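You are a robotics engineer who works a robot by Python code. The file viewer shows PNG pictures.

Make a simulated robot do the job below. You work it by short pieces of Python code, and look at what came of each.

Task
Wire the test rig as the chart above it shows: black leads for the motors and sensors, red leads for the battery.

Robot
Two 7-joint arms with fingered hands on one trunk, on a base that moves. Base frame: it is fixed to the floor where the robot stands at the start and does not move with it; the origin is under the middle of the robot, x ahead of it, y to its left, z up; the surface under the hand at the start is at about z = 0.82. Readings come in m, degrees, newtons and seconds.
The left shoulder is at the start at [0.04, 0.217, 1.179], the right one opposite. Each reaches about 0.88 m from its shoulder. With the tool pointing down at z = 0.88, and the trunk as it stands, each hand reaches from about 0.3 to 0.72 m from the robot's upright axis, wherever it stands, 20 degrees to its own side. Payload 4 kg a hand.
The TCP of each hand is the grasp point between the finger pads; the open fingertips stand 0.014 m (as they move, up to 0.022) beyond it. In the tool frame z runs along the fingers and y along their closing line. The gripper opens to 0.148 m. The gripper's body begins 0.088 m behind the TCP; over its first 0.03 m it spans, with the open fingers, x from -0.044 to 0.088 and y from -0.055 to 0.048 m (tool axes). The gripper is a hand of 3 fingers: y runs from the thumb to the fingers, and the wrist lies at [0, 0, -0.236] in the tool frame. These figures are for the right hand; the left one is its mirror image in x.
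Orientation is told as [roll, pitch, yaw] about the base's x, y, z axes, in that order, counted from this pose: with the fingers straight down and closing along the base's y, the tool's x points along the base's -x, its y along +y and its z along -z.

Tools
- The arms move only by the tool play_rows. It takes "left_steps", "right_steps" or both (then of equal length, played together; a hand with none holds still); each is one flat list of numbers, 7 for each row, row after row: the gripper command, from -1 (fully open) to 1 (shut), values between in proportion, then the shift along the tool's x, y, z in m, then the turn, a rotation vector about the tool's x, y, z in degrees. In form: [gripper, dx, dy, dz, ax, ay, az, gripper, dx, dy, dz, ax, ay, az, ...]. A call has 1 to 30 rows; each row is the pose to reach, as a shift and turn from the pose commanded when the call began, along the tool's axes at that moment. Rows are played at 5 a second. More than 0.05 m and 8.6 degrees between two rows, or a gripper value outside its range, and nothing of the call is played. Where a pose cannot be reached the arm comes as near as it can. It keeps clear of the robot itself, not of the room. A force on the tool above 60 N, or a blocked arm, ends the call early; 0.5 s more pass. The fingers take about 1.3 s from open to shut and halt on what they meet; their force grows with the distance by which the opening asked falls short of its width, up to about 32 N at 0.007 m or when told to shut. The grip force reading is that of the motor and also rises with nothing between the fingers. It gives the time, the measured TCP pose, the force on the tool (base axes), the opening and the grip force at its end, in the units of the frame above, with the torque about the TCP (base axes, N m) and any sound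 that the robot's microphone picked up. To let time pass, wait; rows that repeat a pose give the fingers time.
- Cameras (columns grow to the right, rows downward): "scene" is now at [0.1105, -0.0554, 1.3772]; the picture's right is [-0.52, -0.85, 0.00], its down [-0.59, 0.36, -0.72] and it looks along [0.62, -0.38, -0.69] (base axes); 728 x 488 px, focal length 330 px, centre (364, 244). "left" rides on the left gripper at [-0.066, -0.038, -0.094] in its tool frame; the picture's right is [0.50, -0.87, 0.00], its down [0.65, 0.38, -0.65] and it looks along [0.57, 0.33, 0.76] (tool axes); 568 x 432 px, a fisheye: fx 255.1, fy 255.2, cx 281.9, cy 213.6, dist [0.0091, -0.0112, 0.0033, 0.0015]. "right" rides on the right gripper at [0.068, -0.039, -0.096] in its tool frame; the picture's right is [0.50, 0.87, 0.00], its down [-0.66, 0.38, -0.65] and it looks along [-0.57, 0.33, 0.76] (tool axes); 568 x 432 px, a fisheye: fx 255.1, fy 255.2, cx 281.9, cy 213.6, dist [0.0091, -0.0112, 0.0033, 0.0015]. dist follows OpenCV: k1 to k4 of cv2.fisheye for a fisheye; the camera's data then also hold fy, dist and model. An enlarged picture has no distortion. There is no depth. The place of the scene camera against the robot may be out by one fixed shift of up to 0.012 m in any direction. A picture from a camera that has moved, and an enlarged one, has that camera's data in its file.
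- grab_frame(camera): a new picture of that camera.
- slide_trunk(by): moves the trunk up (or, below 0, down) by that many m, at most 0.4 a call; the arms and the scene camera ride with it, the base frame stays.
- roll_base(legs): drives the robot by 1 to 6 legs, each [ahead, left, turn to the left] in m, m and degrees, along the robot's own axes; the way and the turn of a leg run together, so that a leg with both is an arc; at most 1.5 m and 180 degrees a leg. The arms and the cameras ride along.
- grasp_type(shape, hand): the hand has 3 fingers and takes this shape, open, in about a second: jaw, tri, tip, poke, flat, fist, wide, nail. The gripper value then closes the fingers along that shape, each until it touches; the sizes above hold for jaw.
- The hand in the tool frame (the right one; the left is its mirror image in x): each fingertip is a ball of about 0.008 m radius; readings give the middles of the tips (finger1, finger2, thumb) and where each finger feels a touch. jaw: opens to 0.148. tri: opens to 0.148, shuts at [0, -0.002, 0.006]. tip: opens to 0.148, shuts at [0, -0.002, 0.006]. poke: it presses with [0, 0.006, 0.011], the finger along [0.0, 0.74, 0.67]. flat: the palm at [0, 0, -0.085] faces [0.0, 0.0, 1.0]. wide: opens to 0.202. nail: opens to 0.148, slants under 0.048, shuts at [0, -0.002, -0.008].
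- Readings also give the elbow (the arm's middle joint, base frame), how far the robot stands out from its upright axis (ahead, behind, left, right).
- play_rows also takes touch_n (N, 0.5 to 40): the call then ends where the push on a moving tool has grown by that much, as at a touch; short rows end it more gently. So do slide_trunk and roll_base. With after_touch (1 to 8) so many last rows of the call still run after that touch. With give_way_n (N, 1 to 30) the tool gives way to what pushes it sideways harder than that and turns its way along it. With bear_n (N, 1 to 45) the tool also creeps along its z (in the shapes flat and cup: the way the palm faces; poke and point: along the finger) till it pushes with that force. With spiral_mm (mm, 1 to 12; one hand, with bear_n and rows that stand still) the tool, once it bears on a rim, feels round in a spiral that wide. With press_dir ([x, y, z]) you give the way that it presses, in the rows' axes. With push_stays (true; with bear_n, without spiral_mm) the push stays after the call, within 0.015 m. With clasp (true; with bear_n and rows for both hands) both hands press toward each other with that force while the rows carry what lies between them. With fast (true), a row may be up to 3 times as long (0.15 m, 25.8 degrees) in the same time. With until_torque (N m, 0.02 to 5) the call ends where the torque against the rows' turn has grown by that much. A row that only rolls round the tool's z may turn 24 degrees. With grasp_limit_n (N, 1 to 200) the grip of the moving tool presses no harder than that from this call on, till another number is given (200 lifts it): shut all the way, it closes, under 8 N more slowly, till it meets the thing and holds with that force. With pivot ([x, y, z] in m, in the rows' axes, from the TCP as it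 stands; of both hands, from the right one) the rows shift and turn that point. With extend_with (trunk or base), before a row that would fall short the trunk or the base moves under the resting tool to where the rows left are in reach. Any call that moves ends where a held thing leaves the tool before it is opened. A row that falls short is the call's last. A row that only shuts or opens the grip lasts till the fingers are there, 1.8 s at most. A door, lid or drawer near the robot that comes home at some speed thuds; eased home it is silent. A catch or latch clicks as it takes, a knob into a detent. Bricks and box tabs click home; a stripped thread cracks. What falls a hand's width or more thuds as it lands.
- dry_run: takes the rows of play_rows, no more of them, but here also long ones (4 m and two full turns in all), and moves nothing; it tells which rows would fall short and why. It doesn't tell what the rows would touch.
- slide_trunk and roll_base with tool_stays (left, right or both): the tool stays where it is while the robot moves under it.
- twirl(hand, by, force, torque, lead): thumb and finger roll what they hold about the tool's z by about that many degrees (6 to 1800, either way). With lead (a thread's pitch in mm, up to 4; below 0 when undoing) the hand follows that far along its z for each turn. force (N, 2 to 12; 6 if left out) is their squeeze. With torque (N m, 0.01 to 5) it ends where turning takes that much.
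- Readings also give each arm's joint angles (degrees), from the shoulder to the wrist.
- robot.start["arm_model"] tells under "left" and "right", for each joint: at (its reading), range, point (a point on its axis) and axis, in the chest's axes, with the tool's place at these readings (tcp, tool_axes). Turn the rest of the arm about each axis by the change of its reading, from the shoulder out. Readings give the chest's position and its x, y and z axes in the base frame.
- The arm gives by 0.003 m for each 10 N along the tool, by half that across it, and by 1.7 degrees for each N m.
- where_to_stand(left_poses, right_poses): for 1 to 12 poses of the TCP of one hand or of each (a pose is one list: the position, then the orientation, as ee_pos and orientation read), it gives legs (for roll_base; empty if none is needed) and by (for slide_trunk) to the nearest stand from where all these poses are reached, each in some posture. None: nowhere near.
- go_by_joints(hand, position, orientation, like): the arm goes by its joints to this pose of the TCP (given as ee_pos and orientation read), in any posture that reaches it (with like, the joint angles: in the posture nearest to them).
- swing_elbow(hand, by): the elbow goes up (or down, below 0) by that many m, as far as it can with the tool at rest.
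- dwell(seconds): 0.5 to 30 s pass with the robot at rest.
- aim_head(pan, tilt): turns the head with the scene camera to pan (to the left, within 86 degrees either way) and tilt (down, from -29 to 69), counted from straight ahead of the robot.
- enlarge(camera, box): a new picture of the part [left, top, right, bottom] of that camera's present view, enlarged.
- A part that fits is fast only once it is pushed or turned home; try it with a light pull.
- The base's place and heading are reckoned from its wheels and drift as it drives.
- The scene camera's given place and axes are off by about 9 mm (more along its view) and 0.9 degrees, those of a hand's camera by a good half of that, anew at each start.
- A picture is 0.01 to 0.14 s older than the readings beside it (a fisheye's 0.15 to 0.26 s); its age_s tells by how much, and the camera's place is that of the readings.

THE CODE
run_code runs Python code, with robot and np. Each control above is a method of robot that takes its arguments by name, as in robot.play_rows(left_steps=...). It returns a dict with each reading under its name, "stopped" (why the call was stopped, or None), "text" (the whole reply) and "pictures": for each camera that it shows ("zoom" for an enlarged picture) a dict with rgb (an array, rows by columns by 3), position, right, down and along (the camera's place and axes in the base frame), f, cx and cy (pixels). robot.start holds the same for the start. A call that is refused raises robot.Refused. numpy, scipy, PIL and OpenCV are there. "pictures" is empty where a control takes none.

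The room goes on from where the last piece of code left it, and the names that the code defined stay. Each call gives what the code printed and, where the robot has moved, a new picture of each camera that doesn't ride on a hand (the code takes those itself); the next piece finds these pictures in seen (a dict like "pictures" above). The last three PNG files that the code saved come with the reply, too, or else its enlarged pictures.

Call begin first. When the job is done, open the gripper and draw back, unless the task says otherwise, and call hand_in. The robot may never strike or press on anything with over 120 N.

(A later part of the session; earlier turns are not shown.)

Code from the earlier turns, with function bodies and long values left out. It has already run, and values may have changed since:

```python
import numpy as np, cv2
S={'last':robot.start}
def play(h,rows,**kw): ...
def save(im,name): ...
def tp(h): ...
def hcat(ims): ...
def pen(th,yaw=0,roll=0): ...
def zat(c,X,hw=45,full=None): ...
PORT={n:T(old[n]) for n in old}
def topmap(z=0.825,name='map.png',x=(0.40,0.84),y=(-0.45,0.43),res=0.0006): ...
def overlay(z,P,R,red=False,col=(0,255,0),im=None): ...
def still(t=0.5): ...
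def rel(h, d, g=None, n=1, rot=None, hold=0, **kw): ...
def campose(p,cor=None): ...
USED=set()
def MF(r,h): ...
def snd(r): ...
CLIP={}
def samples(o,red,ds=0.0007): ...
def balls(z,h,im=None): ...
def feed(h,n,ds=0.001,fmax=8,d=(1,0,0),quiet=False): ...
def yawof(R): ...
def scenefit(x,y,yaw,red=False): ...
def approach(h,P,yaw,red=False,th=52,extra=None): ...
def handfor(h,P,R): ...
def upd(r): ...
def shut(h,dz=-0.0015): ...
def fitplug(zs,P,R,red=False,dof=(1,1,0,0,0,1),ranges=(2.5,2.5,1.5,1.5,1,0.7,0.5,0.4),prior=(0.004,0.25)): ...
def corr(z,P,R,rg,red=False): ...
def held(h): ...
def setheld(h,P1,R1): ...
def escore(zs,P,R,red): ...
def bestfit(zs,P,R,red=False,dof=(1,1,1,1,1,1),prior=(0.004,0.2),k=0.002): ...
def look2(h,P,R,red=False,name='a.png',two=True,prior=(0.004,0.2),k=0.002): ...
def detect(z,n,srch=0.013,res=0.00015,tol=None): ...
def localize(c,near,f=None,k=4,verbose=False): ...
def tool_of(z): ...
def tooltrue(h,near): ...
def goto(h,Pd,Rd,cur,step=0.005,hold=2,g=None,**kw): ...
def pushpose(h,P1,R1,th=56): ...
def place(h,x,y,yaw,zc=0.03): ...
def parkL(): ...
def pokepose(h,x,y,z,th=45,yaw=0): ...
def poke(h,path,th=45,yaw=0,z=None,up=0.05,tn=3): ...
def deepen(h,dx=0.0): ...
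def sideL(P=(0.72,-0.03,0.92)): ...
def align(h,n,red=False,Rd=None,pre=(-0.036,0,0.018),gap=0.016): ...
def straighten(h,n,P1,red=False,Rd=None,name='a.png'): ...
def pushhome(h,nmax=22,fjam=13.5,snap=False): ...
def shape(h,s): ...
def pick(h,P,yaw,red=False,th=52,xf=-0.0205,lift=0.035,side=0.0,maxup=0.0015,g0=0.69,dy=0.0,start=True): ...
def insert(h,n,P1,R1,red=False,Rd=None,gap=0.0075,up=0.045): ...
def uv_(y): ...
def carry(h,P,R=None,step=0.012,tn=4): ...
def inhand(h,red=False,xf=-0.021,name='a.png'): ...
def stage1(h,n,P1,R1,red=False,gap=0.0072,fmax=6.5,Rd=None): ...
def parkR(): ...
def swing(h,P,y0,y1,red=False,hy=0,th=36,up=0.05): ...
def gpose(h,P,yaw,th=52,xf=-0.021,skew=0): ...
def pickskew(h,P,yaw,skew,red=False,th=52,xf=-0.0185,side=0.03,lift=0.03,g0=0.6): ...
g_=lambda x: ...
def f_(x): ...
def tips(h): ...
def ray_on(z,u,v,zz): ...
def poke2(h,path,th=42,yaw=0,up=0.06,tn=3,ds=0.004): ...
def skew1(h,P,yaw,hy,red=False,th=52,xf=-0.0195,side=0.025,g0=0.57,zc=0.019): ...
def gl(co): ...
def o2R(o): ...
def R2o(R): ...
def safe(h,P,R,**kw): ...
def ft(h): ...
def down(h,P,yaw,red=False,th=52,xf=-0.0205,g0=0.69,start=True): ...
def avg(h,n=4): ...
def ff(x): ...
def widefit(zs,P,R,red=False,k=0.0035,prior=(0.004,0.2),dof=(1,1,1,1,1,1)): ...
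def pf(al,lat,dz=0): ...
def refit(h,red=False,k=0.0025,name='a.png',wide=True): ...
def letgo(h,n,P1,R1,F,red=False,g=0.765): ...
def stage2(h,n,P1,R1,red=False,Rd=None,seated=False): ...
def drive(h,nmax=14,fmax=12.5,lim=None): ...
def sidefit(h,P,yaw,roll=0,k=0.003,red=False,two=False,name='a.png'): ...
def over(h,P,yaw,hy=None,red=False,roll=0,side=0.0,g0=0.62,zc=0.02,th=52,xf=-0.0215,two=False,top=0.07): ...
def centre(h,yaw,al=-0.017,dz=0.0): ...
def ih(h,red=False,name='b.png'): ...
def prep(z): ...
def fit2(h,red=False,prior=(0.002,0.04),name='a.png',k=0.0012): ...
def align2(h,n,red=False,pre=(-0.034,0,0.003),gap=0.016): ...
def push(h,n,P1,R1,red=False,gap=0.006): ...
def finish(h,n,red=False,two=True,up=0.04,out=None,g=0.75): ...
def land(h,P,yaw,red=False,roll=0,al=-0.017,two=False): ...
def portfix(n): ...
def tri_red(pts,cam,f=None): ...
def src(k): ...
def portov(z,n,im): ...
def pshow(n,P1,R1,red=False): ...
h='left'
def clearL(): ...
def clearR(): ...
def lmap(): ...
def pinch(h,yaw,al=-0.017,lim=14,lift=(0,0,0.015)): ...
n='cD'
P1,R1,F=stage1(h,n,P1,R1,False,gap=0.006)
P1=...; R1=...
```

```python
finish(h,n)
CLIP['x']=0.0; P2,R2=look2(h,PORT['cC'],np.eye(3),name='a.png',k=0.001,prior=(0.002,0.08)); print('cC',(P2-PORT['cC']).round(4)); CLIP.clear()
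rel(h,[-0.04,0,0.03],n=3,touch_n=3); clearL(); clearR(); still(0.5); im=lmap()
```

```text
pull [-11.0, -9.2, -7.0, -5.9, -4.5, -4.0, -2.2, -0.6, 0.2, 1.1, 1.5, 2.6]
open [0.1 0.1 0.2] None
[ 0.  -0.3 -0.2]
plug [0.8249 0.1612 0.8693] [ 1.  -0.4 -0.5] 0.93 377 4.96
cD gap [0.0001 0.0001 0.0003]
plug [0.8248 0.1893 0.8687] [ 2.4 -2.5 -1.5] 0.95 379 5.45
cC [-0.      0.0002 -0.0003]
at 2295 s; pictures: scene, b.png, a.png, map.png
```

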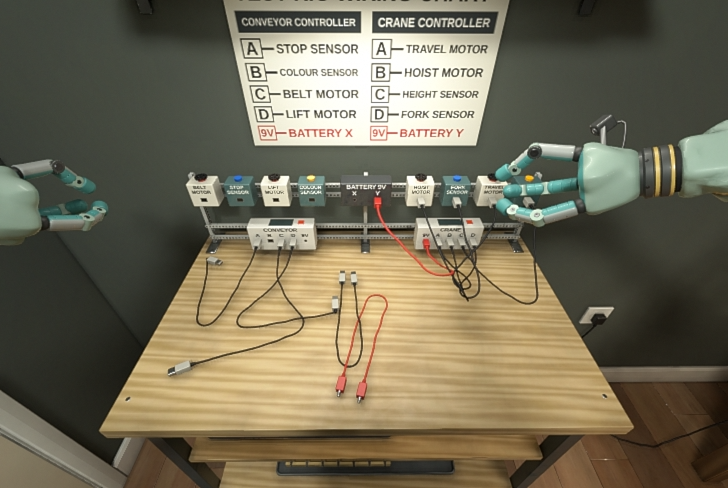

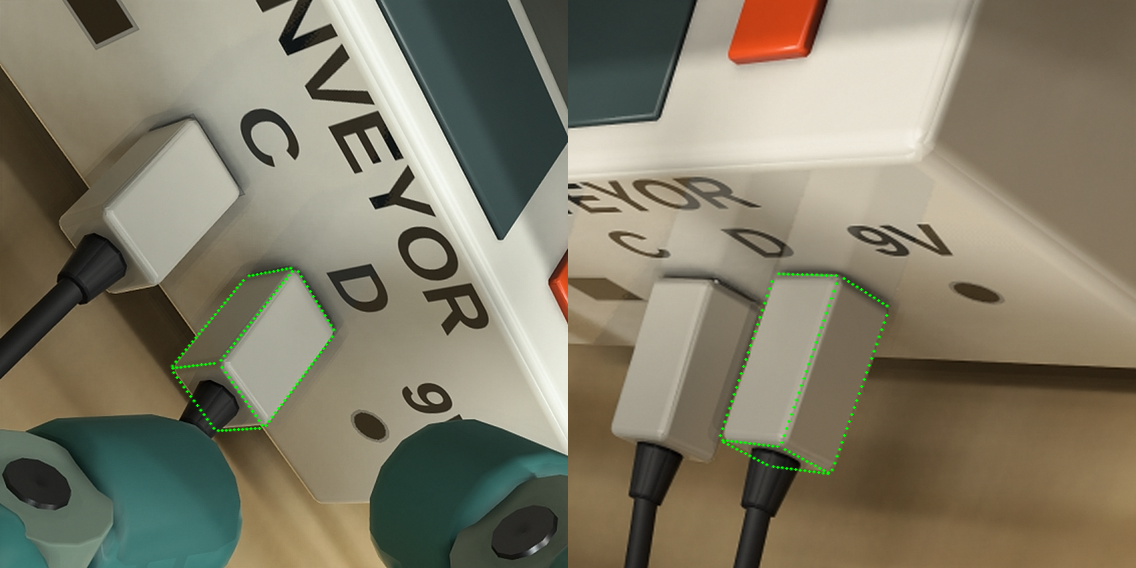

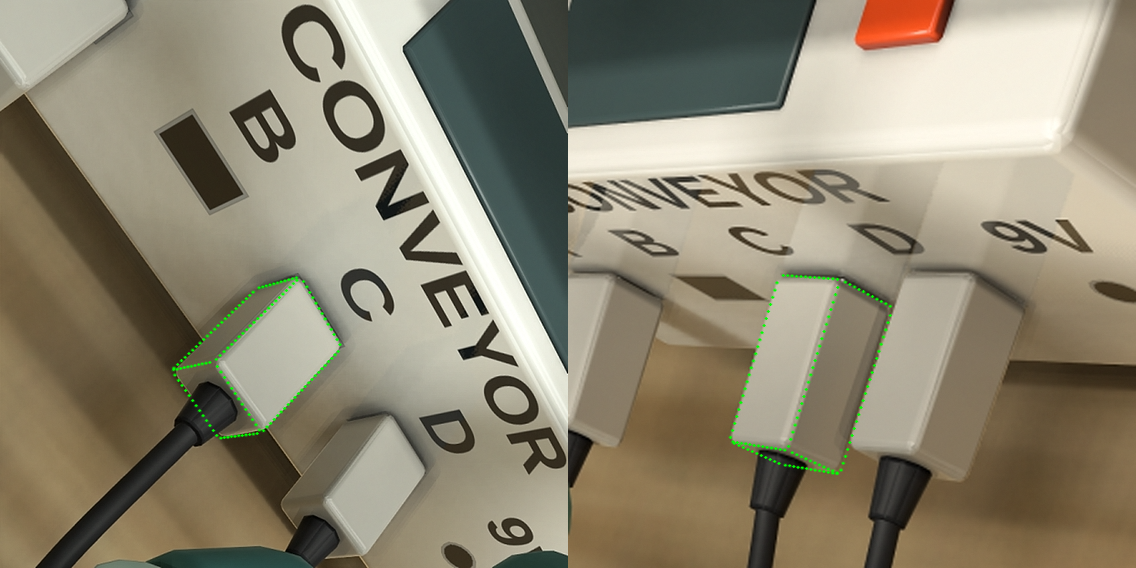

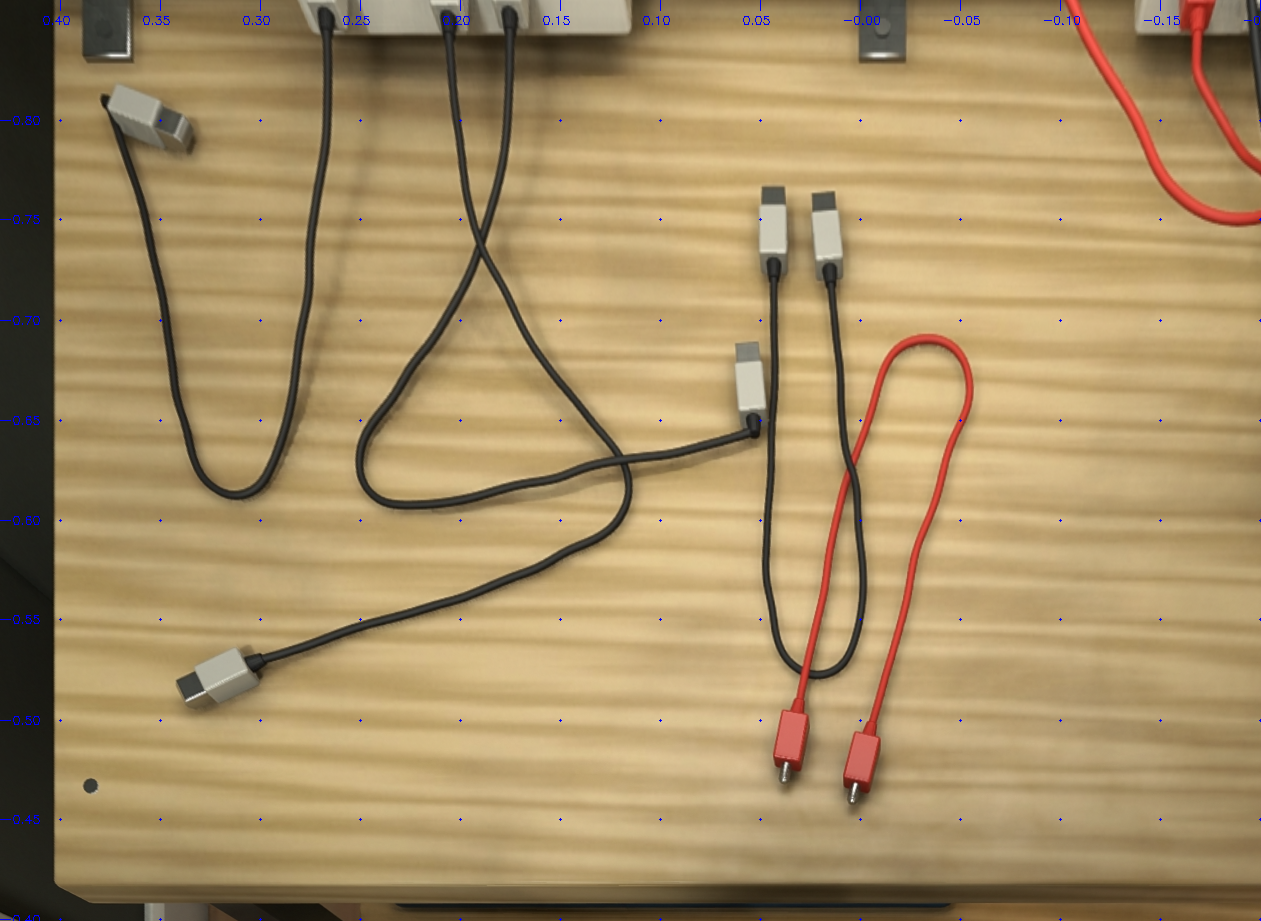

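```python
shape(h,'poke')
safe(h,[0.66,0.12,0.99],pen(42,-25))
r=poke2(h,[(0.709,0.030),(0.712,-0.006)],th=36,yaw=-25,tn=2.5)
rel(h,[0,0.006,0.002],n=2); rel(h,[-0.005,0.01,0.06],n=5,touch_n=3)
safe(h,[0.64,0.25,1.03],pen(55,-25)); shape(h,'jaw'); still(0.3)
im=topmap(y=(-0.15,0.2),x=(0.42,0.84),res=0.0005)
```

```text
STOP stopped in row 11 (left hand): the force on the tool changed by as much as was asked; the commanded pose now lies on the row's line, as far along as the tool got
down [-0.0008 -0.0011 -0.0011] [-0.4  0.3  0.2]
[-0.2 -0.3  0.9] 0.0001
Traceback (most recent call last):
  File "code242", line 5, in <module>
    safe(h,[0.64,0.25,1.03],pen(55,-25)); shape(h,'jaw'); still(0.3)
                                                          ~~~~~^^^^^
  File "code27", line 7, in still
    def still(t=0.5): return upd(robot.dwell(seconds=t))
                                 ~~~~~~~~~~~^^^^^^^^^^^
Refused: 0.3 is not a number from 0.5 to 30
at 2319 s; pictures: scene
```

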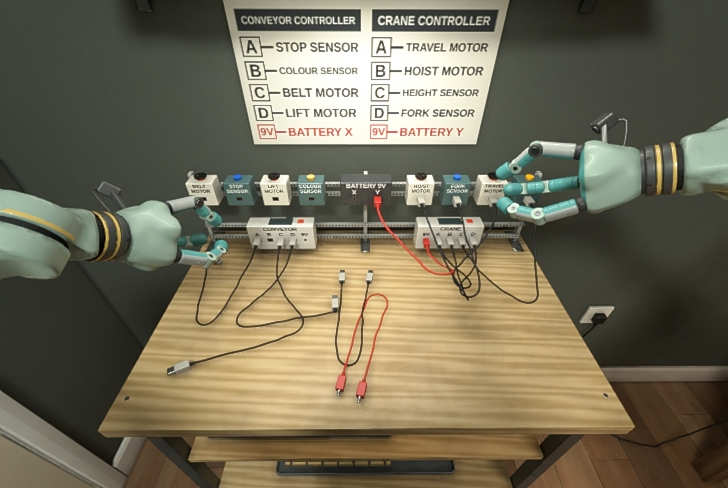

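```python
im=topmap(y=(-0.15,0.2),x=(0.42,0.84),res=0.0005)
P,yaw,im=scenefit(0.754,0.043,0)
safe(h,[0.68,0.08,0.97],pen(55,-8),g=0.62)
P,yaw=over(h,P,yaw,hy=yaw-3)
P,yaw=land(h,P,yaw); pinch(h,yaw); ih(h)
```

```text
scene [0.7519 0.0434 0.825 ] [0.  0.  0.2] 1.0 254
fit [0.7515 0.0428 0.825 ] [0.  0.  0.1] 0.99 156 5.21 [-0.4 -0.2  0.1]
 tips [[-0.0208, 0.0207, 0.0209], [-0.0223, -0.0173, 0.0223]]
STOP stopped in row 7 (left hand): the force on the tool changed by as much as was asked; the commanded pose now lies on the row's line, as far along as the tool got
STOP stopped in row 3 (left hand): the force on the tool changed by as much as was asked; the commanded pose now lies on the row's line, as far along as the tool got
fit [0.7522 0.0424 0.825 ] [0.  0.  0.7] 0.95 220 5.01 [0.2 0.1 1.4]
 tips [[-0.0153, 0.0199, 0.001], [-0.0177, -0.0173, 0.0028]]
STOP stopped in row 5 (left hand): the held thing left the tool; the commanded pose is now the measured one
STOP stopped in row 5 (left hand): the force on the tool changed by as much as was asked; the commanded pose now lies on the row's line, as far along as the tool got
w 0.0194 f 0.1 r=[0.0176 0.0187 0.0178] z=[0.0062 0.0059 0.0065] F=[0.3 0.2 0.9] touch=[[-0.0178, 0.0169, 0.0112], [0.0184, 0.0159, 0.0114], None]
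STOP stopped in row 3 (left hand): the force on the tool changed by as much as was asked; the commanded pose now lies on the row's line, as far along as the tool got
w 0.0149 f 0.1 r=[0.0167 0.0153 0.0159] z=[0.0058 0.0064 0.0065] F=[ 0.   0.1 -0. ] touch=[[-0.0066, 0.0078, 0.0065], [0.0066, 0.0077, 0.0057], None]
w 0.0136 f 14.3 r=[0.0129 0.0122 0.0069] z=[0.0052 0.0041 0.002 ] F=[-0.1 -0.1 -0.1] touch=[[-0.0068, 0.0034, 0.0051], [0.0067, 0.0029, 0.0028], [0.0003, -0.0018, 0.005]]
w 0.0130 f 13.6 r=[0.012  0.0122 0.0053] z=[0.0041 0.0051 0.0019] F=[-0.4 -0.1 -0.1] touch=[[-0.0068, 0.0035, 0.0054], [0.0077, 0.0037, 0.0054], [0.0001, -0.0022, 0.0059]]
w 0.0131 f 14.2 r=[0.012  0.0122 0.0053] z=[0.0041 0.0051 0.0019] F=[ 0.1 -0.1  0. ] touch=[[-0.0072, 0.0043, 0.005], [0.0072, 0.0039, 0.0054], [0.0002, -0.0018, 0.0046]]
0.98 109 5.16 inhand [ 0.0198  0.0007 -0.006 ] [-0.5 -5.6  3.7]
at 2344 s; pictures: scene, map.png, a.png, b.png
```

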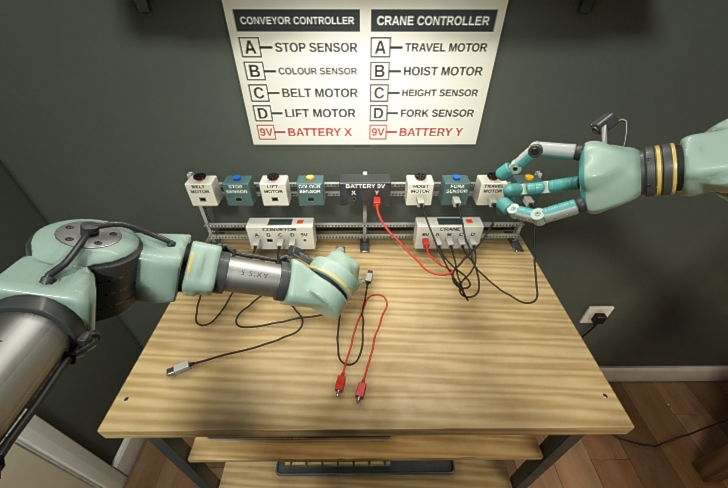

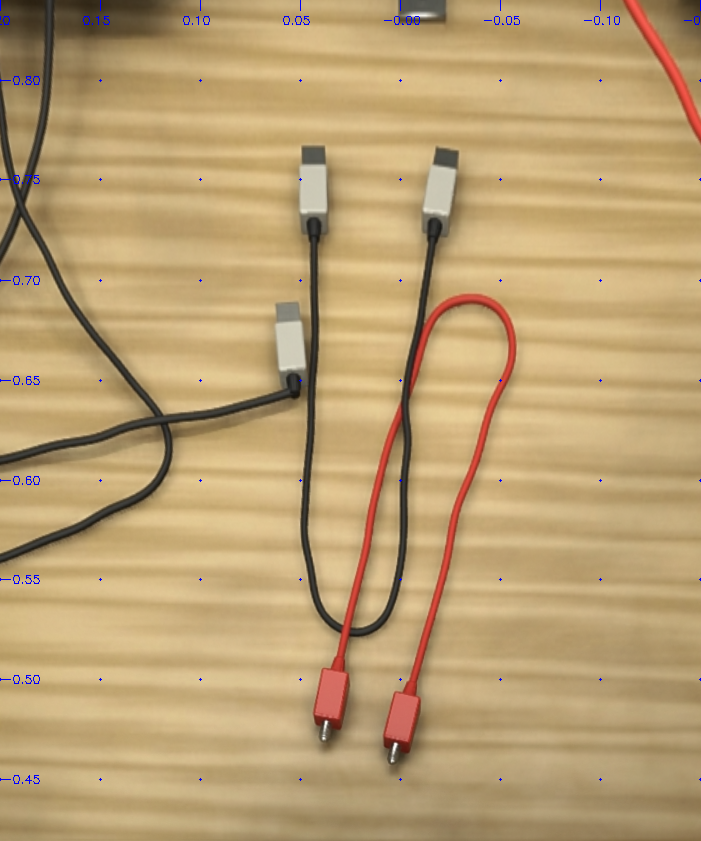

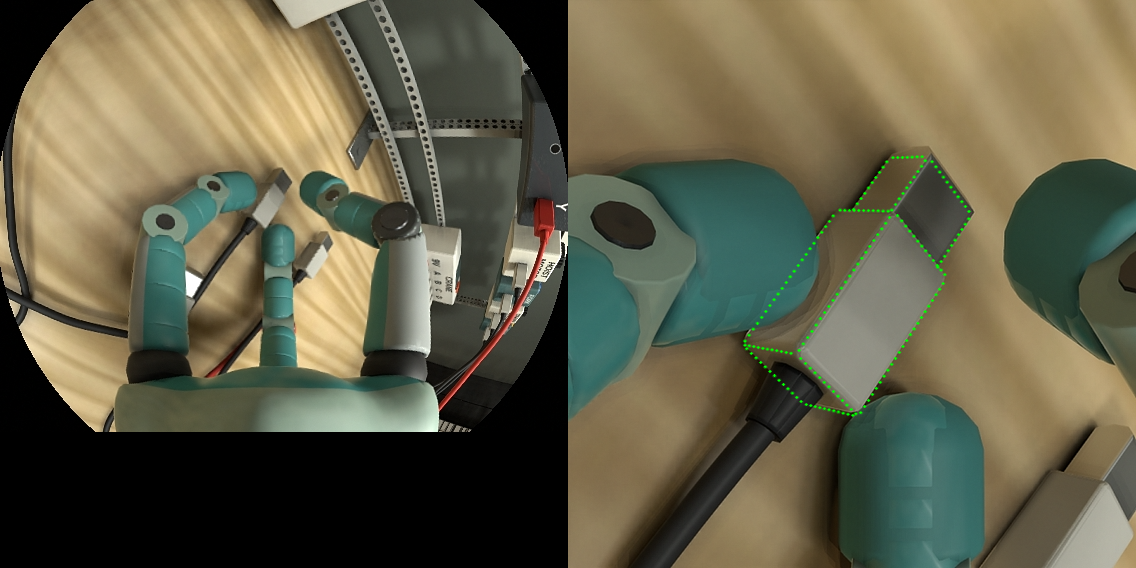

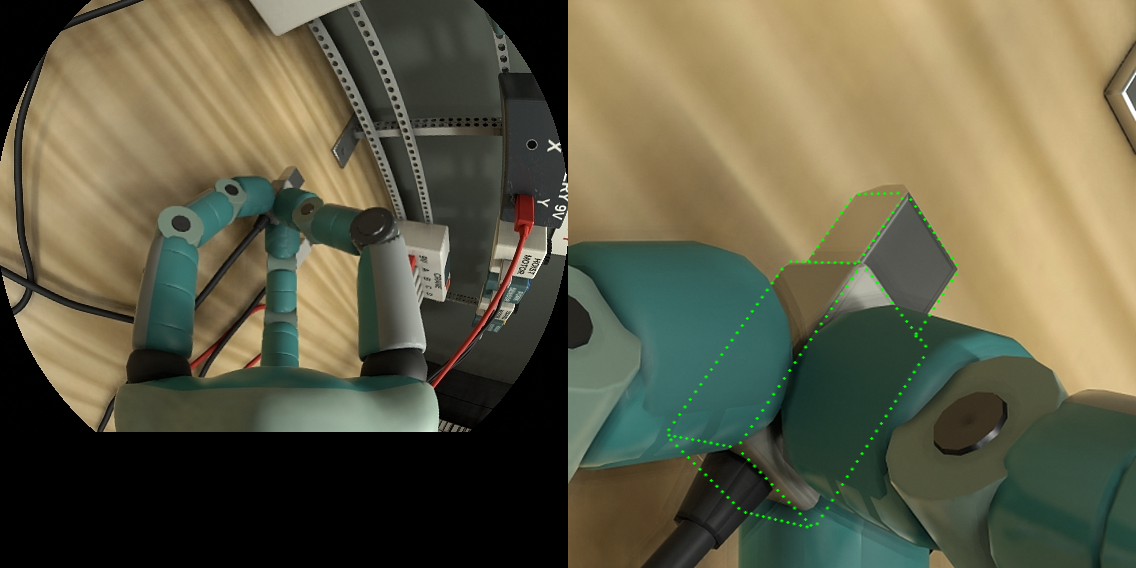

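```python
n='cB'
carry(h,[0.73,0.043,0.935],pen(54,0),step=0.012,tn=3)
carry(h,[0.725,0.14,0.935],pen(54,5),step=0.012,tn=3)
carry(h,[0.745,0.215,0.915],pen(54,0),step=0.012,tn=3)
safe('right',[0.68,-0.03,1.10],pen(65,65),step=0.035)
safe('right',[0.715,0.045,1.01],pen(65,65),step=0.02,touch_n=3); still(0.5); print(ft(h))
P1,R1=refit(h,k=0.002)
P1,R1=align2(h,n,pre=(-0.034,0,0.02)); pshow(n,P1,R1)
```

```text
carry [0.73  0.043 0.935] [ 0.2 -0.2  0.5] 0.0125
carry [0.725 0.14  0.935] [-0.4  0.2 -0.1] 0.0129
carry [0.745 0.215 0.915] [ 0.3 -0.3  0. ] 0.0138
w 0.0128 f 13.9 r=[0.0127 0.0122 0.0086] z=[0.0043 0.0051 0.0032] F=[ 0.  -0.2 -0.3] touch=[[-0.0069, 0.0041, 0.0056], [0.0065, 0.004, 0.0044], [0.0001, -0.002, 0.0076]]
plug [0.7662 0.215  0.9035] [ 1.5 -0.5  2.2] 0.89 264 5.1
inhand [ 0.0211 -0.0002 -0.0086] [ 1.3 -2.8  2.1]
carry [0.77  0.218 0.899] [-0.5 -0.3  0.1] 0.0117
plug [0.7916 0.2163 0.8891] [ 0.6 -0.1 -1.4] 0.91 255 [4.5, 5.3] inhand [ 0.0213 -0.0002 -0.0089] [ 2.2 -2.7  0.8]
plug [0.8084 0.2166 0.8692] [-0.5 -0.  -0. ] 0.86 244 [4.4, 4.7] inhand [ 0.0216 -0.0001 -0.0082] [ 1.7 -2.8  0.7]
off [-0.0164 -0.0005  0.0002] [-0.3 -0.2  0. ]
off [-0.0164 -0.0005  0.0002] nose [-0.0044 -0.0005  0.0002] w 0.0131 f 14.5 r=[0.0125 0.012  0.006 ] z=[0.0035 0.0053 0.002 ] F=[-0.3 -0.2  0. ] touch=[[-0.0073, 0.0031, 0.0049], [0.007, 0.0035, 0.0036], [0.0001, -0.0017, 0.0054]]
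left 0.56 [ 0.  0. -0.]; right 0.23 [ 0.      0.0003 -0.0002];
at 2370 s; pictures: scene, b.png, a.png
```

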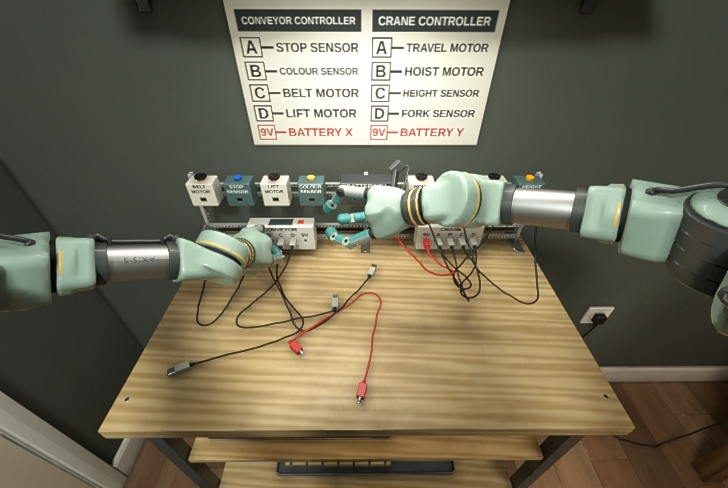

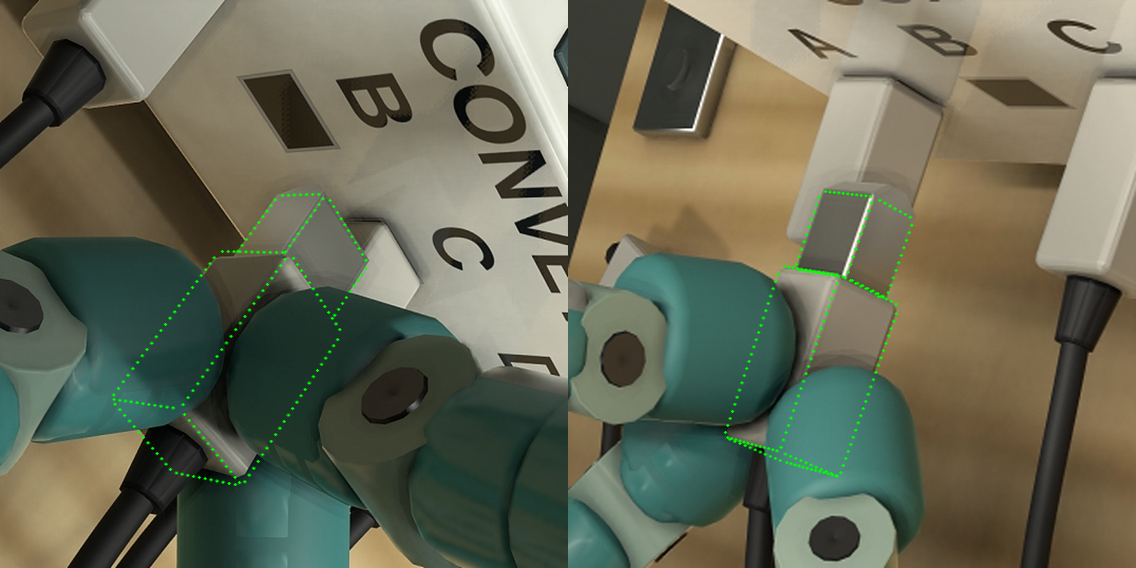

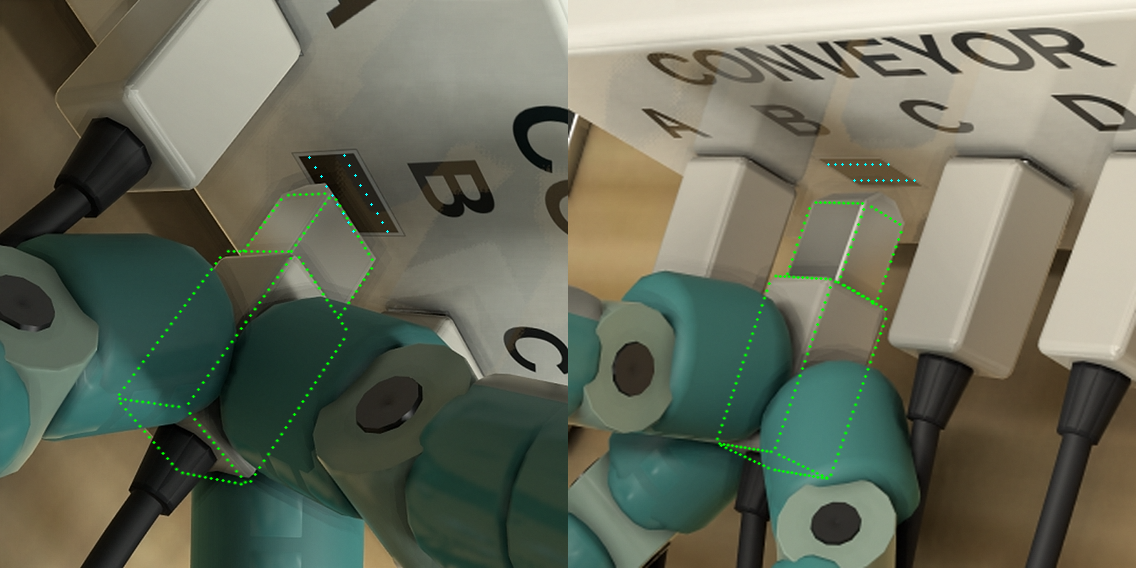

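```python
P1,R1,F=stage1(h,n,P1,R1,False,gap=0.0068,fmax=6.0); print(ft(h))
if PORT[n][0]-P1[0]<0.0085:
    P1,R1=letgo(h,n,P1,R1,F,g=0.775)
    if PORT[n][0]-P1[0]<0.009:
        snap=stage2(h,n,P1,R1); print(snap,ft(h))
        CLIP['x']=0.0; P1,R1=look2(h,PORT[n]-[0.0005,0,0],np.eye(3),name='b.png'); print((P1-PORT[n]).round(4))
```

```text
[(-0.2, -0.3, 0.1), (-0.5, 0.0, 0.3), (-0.4, -0.6, -0.0), (-1.0, -0.5, -0.3), (-1.1, -0.3, -0.1), (-1.3, 0.1, 0.5), (-2.1, -0.2, 0.4), (-3.3, -0.5, 0.6), (-4.9, 0.0, 0.6), (-6.1, -0.2, 1.3)] 0.0124
plug [0.8155 0.2167 0.8693] [-0.5 -1.4 -0.7] 0.83 151 4.56
in [-0.0093 -0.0004  0.0003]
w 0.0124 f 14.2 r=[0.0125 0.012  0.0052] z=[0.0035 0.0053 0.0006] F=[-6.1 -0.2  1.3] touch=[[-0.0068, 0.003, 0.0055], [0.0073, 0.0024, 0.0036], [-0.0002, -0.0012, 0.0046]]
at 2380 s; pictures: scene, b.png
```

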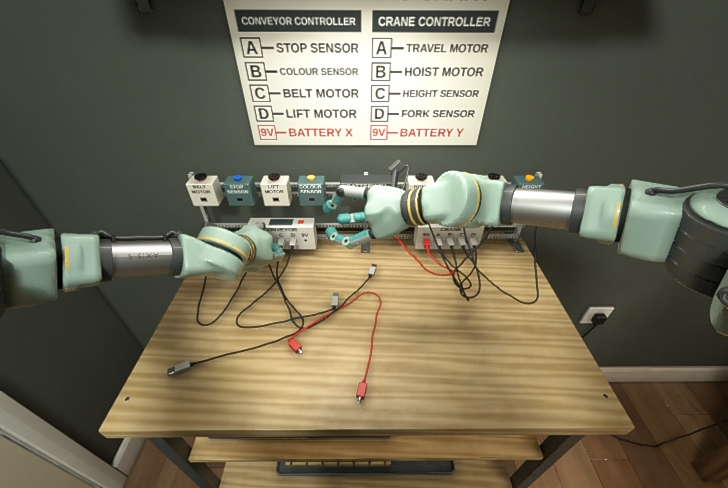

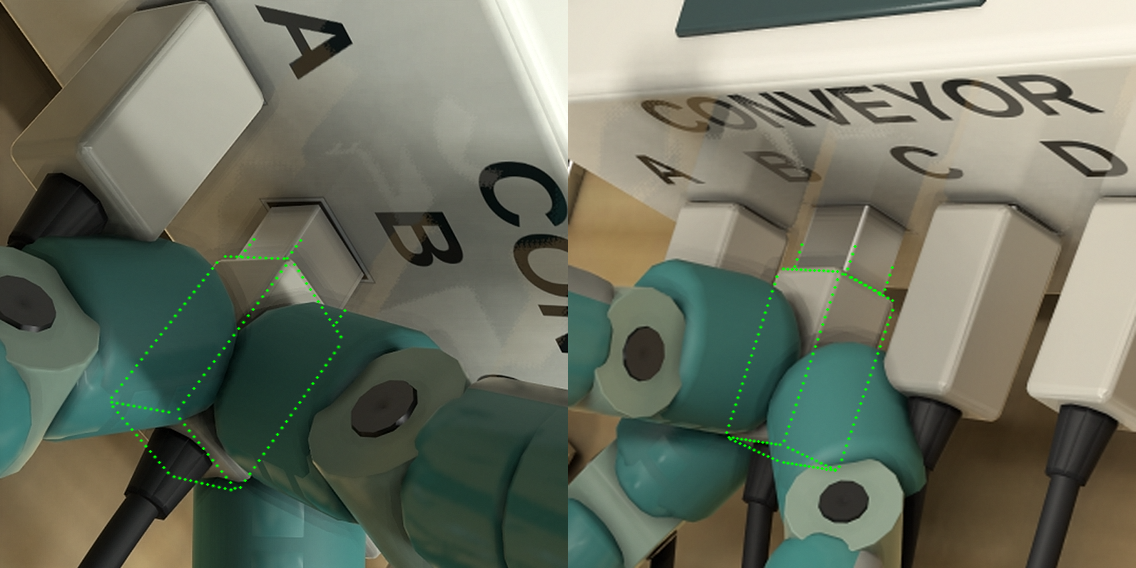

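```python
log=[]
for i in range(5):
    r=rel(h,[0.001,0,0],hold=3,grasp_limit_n=20); F=MF(r,h); log.append(tuple(F.round(1).tolist()))
    if r['stopped'] or np.linalg.norm(F)>9.5: break
print(log,ft(h))
CLIP['x']=0.004; P1,R1=look2(h,PORT[n]-[0.0075,0,0],np.eye(3),name='b.png'); print('in',(P1-PORT[n]).round(4)); print((tips(h)-PORT[n]).round(4))
```

```text
[(-6.8, -0.1, 1.9), (-7.2, -0.1, 1.8), (-7.4, -0.5, 1.8), (-8.2, -0.7, 2.0), (-9.6, -0.4, 2.4)] w 0.0115 f 19.9 r=[0.0125 0.0124 0.0037] z=[0.0035 0.0035 0.0011] F=[-9.6 -0.4  2.4] touch=[[-0.0095, 0.003, 0.0037], [0.0077, 0.0022, 0.004], [0.0001, -0.0003, 0.0053]]
plug [0.8179 0.217  0.8691] [-0.1  2.4  2.7] 0.96 137 4.45
in [-0.0069 -0.0001  0.0001]
[[-0.023   0.0133  0.004 ]
 [-0.0234 -0.011   0.0048]
 [-0.0213  0.0016  0.0108]]
at 2385 s; pictures: scene, b.png
```

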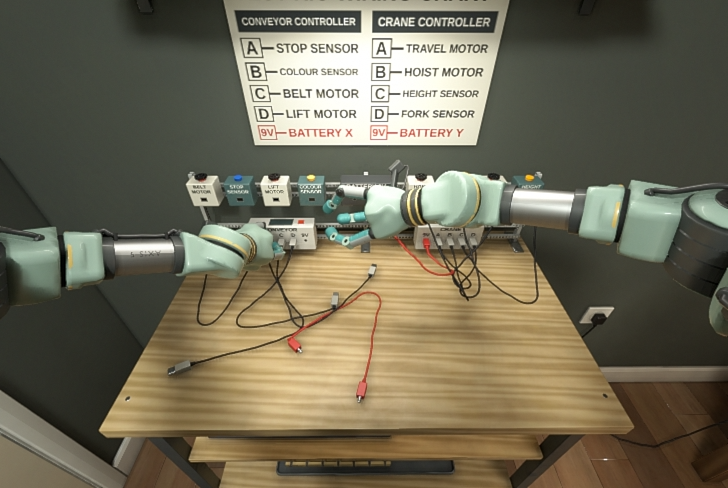

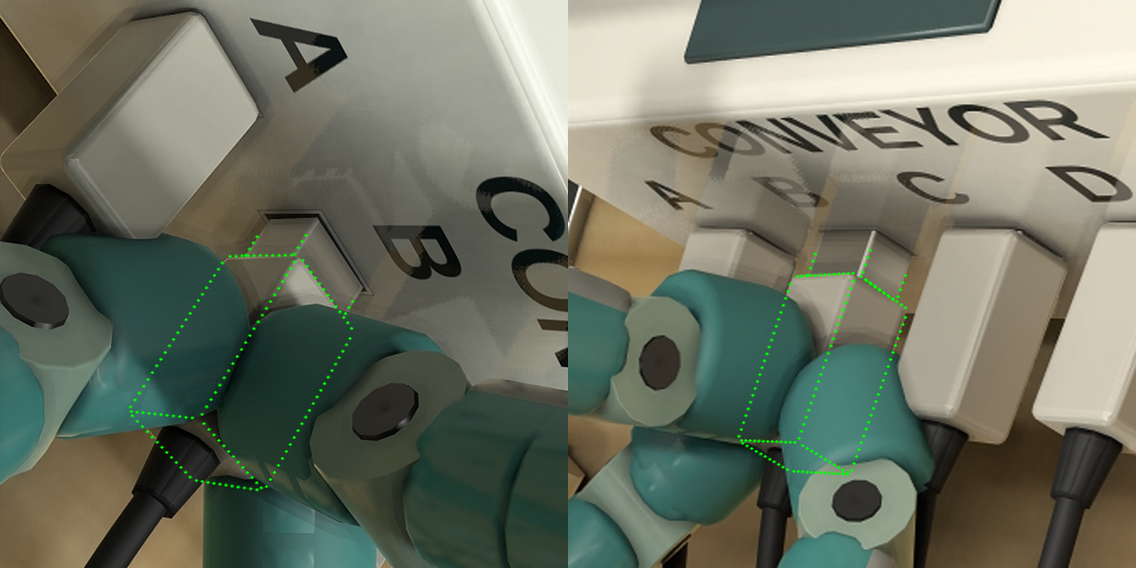

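```python
P1,R1=letgo(h,n,P1,R1,F,g=0.775)
if PORT[n][0]-P1[0]<0.009:
    snap=stage2(h,n,P1,R1); print(snap,ft(h))
    CLIP['x']=0.0; P1,R1=look2(h,PORT[n]-[0.0005,0,0],np.eye(3),name='b.png'); print((P1-PORT[n]).round(4))
```

```text
open [-0.4 -0.4  1.5] back [-0.1 -0.2 -0.2]
plug [0.8179 0.2166 0.8682] [ 1.7 -4.5  2.5] 0.88 365 4.57
stays [-0.0069 -0.0005 -0.0008]
closed [-1.7 -0.   0.1] 0.0 4.1
plug [0.8181 0.2163 0.8681] [ 1.1 -3.7  4.3] 0.93 331 5.18
gap 0.0067 corr [0.     0.0035 0.0032] tcp-port [-0.0484 -0.0027  0.0078]
[3.2, 4.1, 4.8, 5.9, 6.5, 7.5, 8.9, 10.0, 11.3, 12.0, 14.0] [-14.   -0.5   1.2]
plug [0.8237 0.2175 0.869 ] [ 1.3 -2.2  1.9] 0.97 328 5.11
gap 0.0011 corr [0.     0.0008 0.0014] tcp-port [-0.0414 -0.      0.0104]
[4.4, 5.3, 7.3, 7.7, 9.1, 10.0, 12.2, 14.0] [-14.   -0.3   1.1]
plug [0.8246 0.2173 0.8688] [ 3.3 -1.2 -0. ] 0.99 271 5.23
gap 0.0002 corr [ 0.     -0.0002  0.0009] tcp-port [-0.0392  0.0004  0.0117]
[9.3, 10.1, 12.0, 14.2] [-14.2  -0.2  -0.3]
plug [0.8247 0.2174 0.8691] [ 3.3 -0.4 -0. ] 0.99 273 5.28
gap 0.0001 corr [ 0.     -0.0003  0.0001] tcp-port [-0.0391  0.0003  0.0125]
False w 0.0000 f 4.8 r=[0.0074 0.0091 0.0017] z=[0.0088 0.008  0.0064] F=[-8.1 -0.6 -0.7] touch=None
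plug [0.8246 0.2173 0.869 ] [ 3.3 -0.5 -0. ] 0.99 271 5.26
[-0.0002  0.0002  0.    ]
at 2419 s; pictures: scene, a.png, b.png
```

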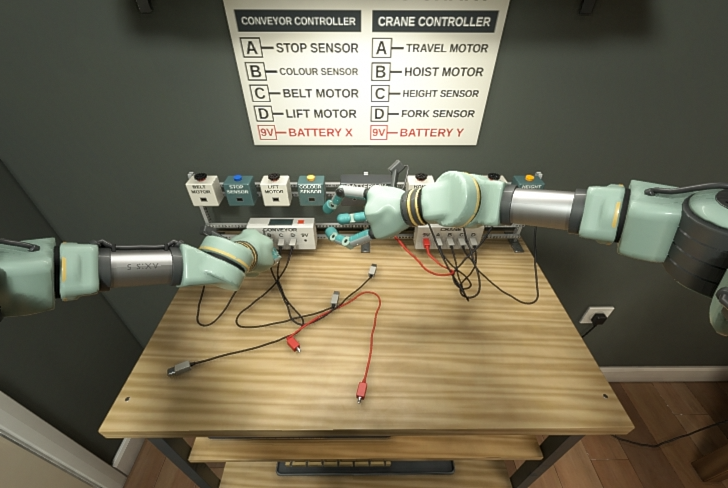

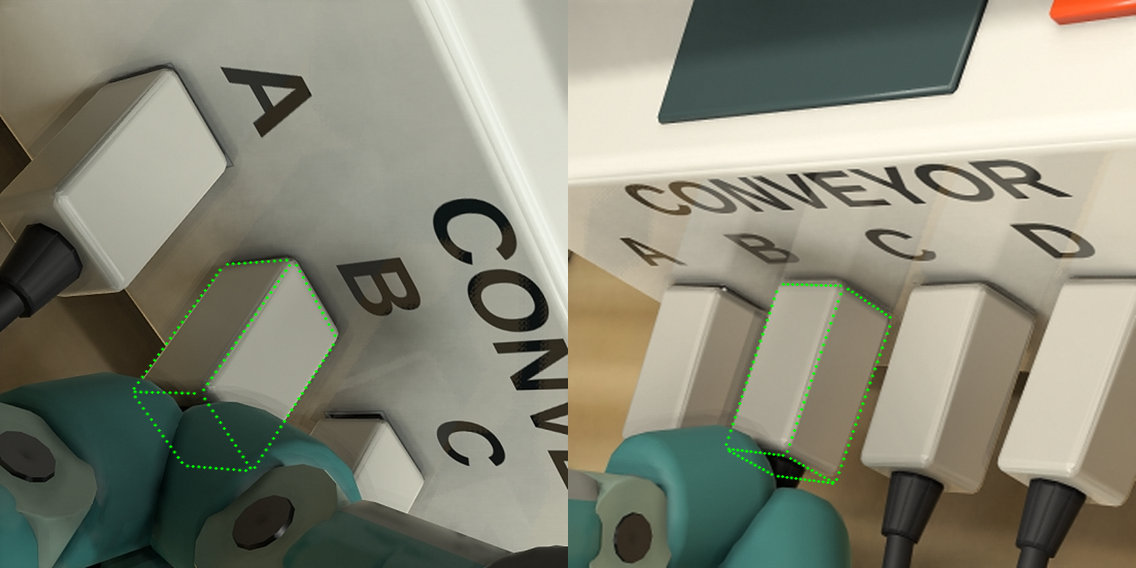

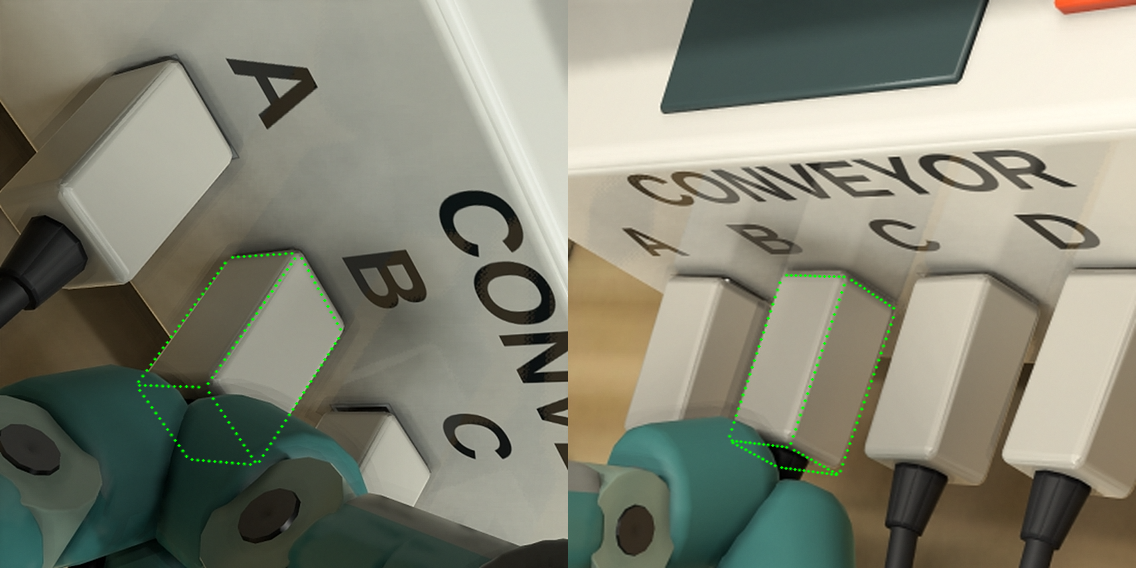

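```python
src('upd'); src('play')
HEARD=[]
_upd0=upd
def upd(r):
    if r.get('heard'): HEARD.append((r['t'],r['heard'])); print('[heard',r['heard'],']')
    return _upd0(r)
log=[]
for i in range(18):
    r=rel(h,[-0.0008,0,0],hold=2); F=MF(r,h); log.append(round(float(F[0]),1))
    if F[0]>4.0: break
print('pull',log,ft(h))
CLIP['x']=0.0; P1,R1=look2(h,PORT[n]-[0.0005,0,0],np.eye(3),name='b.png'); print((P1-PORT[n]).round(4))
```

```text
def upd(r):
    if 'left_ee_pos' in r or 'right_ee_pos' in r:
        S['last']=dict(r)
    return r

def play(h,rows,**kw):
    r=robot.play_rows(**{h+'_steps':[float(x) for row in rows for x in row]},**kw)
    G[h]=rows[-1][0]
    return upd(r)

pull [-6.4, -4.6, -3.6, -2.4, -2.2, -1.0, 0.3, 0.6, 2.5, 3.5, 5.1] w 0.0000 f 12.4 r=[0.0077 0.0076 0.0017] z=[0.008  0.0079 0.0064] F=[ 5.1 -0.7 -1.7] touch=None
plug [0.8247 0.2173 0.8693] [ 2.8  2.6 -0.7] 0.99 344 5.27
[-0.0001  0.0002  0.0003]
at 2428 s; pictures: scene, b.png
```

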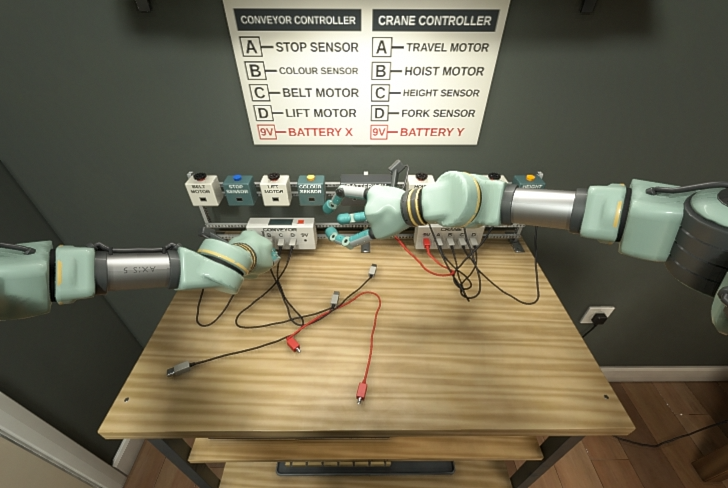

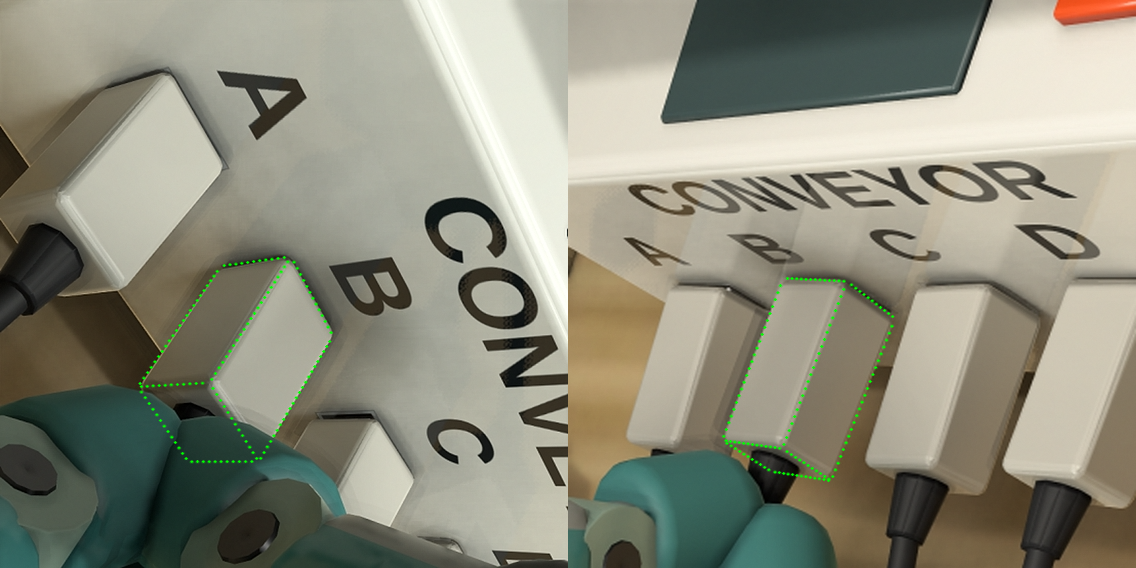

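```python
rel(h,[0.003,0,0.0005],n=2,hold=1)
R=tp(h)[1]; bk=R.T@np.array([-1.,0,0])
r=play(h,[[0.775,*(bk*k),0,0,0] for k in (0,0.001,0.003,0.005,0.005)]); print('open',MF(r,h).round(1))
r=rel(h,[-0.008,0,0.035],n=6,hold=2,touch_n=4); USED.add('cB'); still()
ims=[]
for nn in ('cA','cB','cC','cD'):
    CLIP['x']=0.0; P2,R2=look2(h,PORT[nn],np.eye(3),name=None,k=0.001,prior=(0.002,0.08)); print(nn,(P2-PORT[nn]).round(4)); ims.append(hcat([overlay(z,P2,R2) for z in S['zs']]))
CLIP.clear(); save(ims[0],'a.png'); save(ims[2],'b.png')
```

```text
open [0.4 0.6 0.5]
plug [0.8248 0.2453 0.8687] [ 2.5 -2.7 -1.6] 0.94 359 4.94
cA [-0.      0.0002 -0.0003]
plug [0.8247 0.2173 0.8692] [2.6 1.7 0.1] 0.97 339 5.17
cB [-0.0001  0.0002  0.0002]
plug [0.8246 0.1889 0.8687] [ 2.7 -1.8  2.1] 0.91 343 5.15
cC [-0.0002 -0.0002 -0.0003]
plug [0.8253 0.1609 0.8692] [ 3.1 -1.3 -0.7] 0.97 261 5.2
cD [ 0.0005 -0.0002  0.0002]
at 2433 s; pictures: scene, a.png, b.png
```

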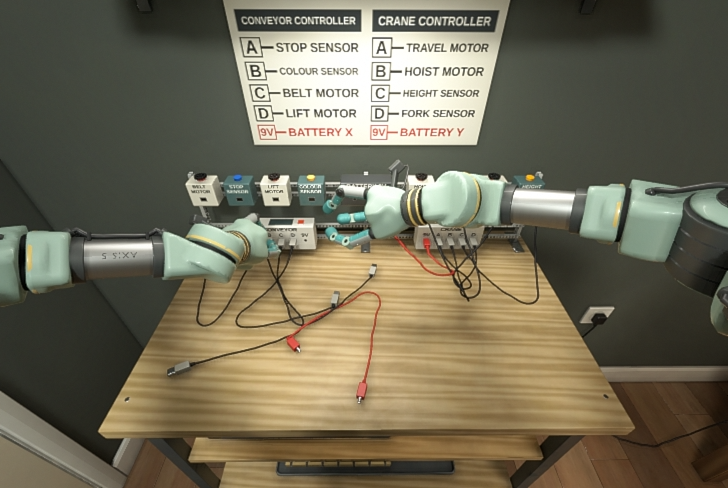

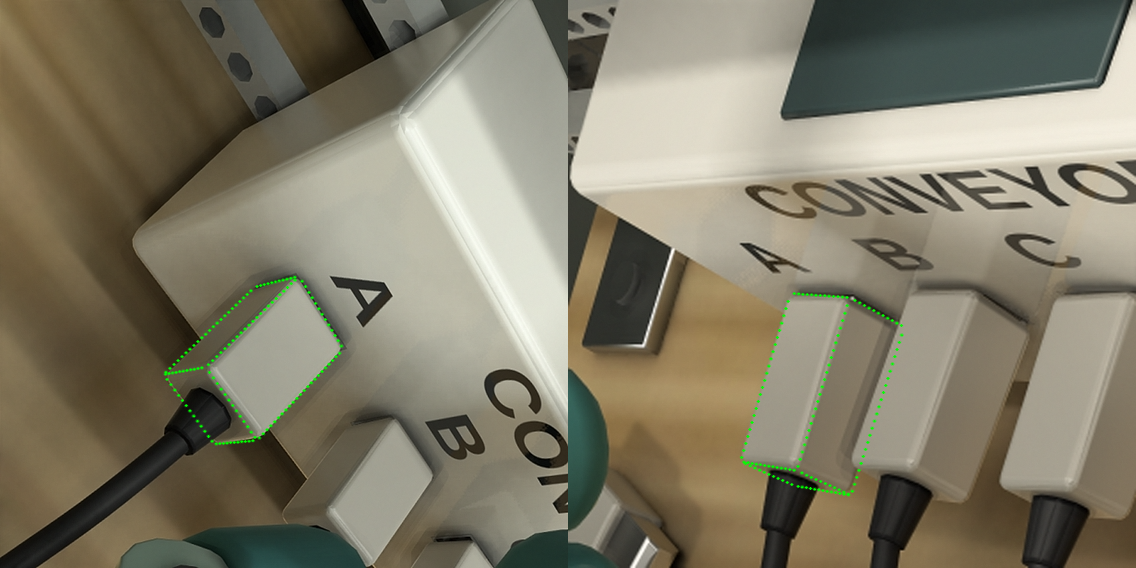

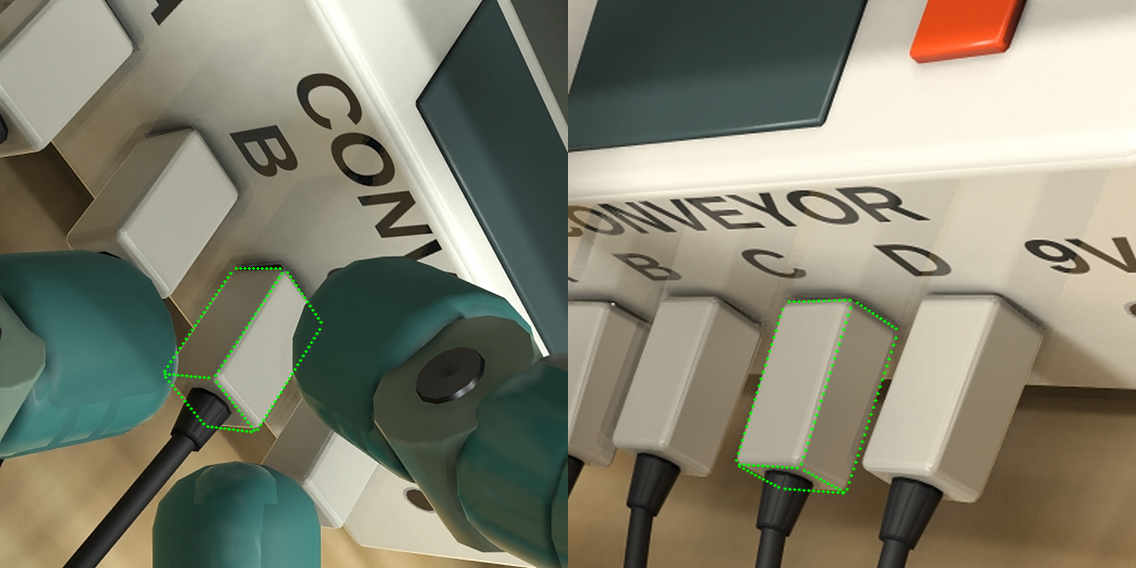

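```python
rel(h,[-0.04,0,0.03],n=3,touch_n=3); clearL(); clearR(); still(0.5); im=lmap()
z=zat('scene',np.array([0.62,0.08,0.825]),62); save(z['rgb'],'a.png')
```

```text
at 2442 s; pictures: scene, map.png, a.png
```

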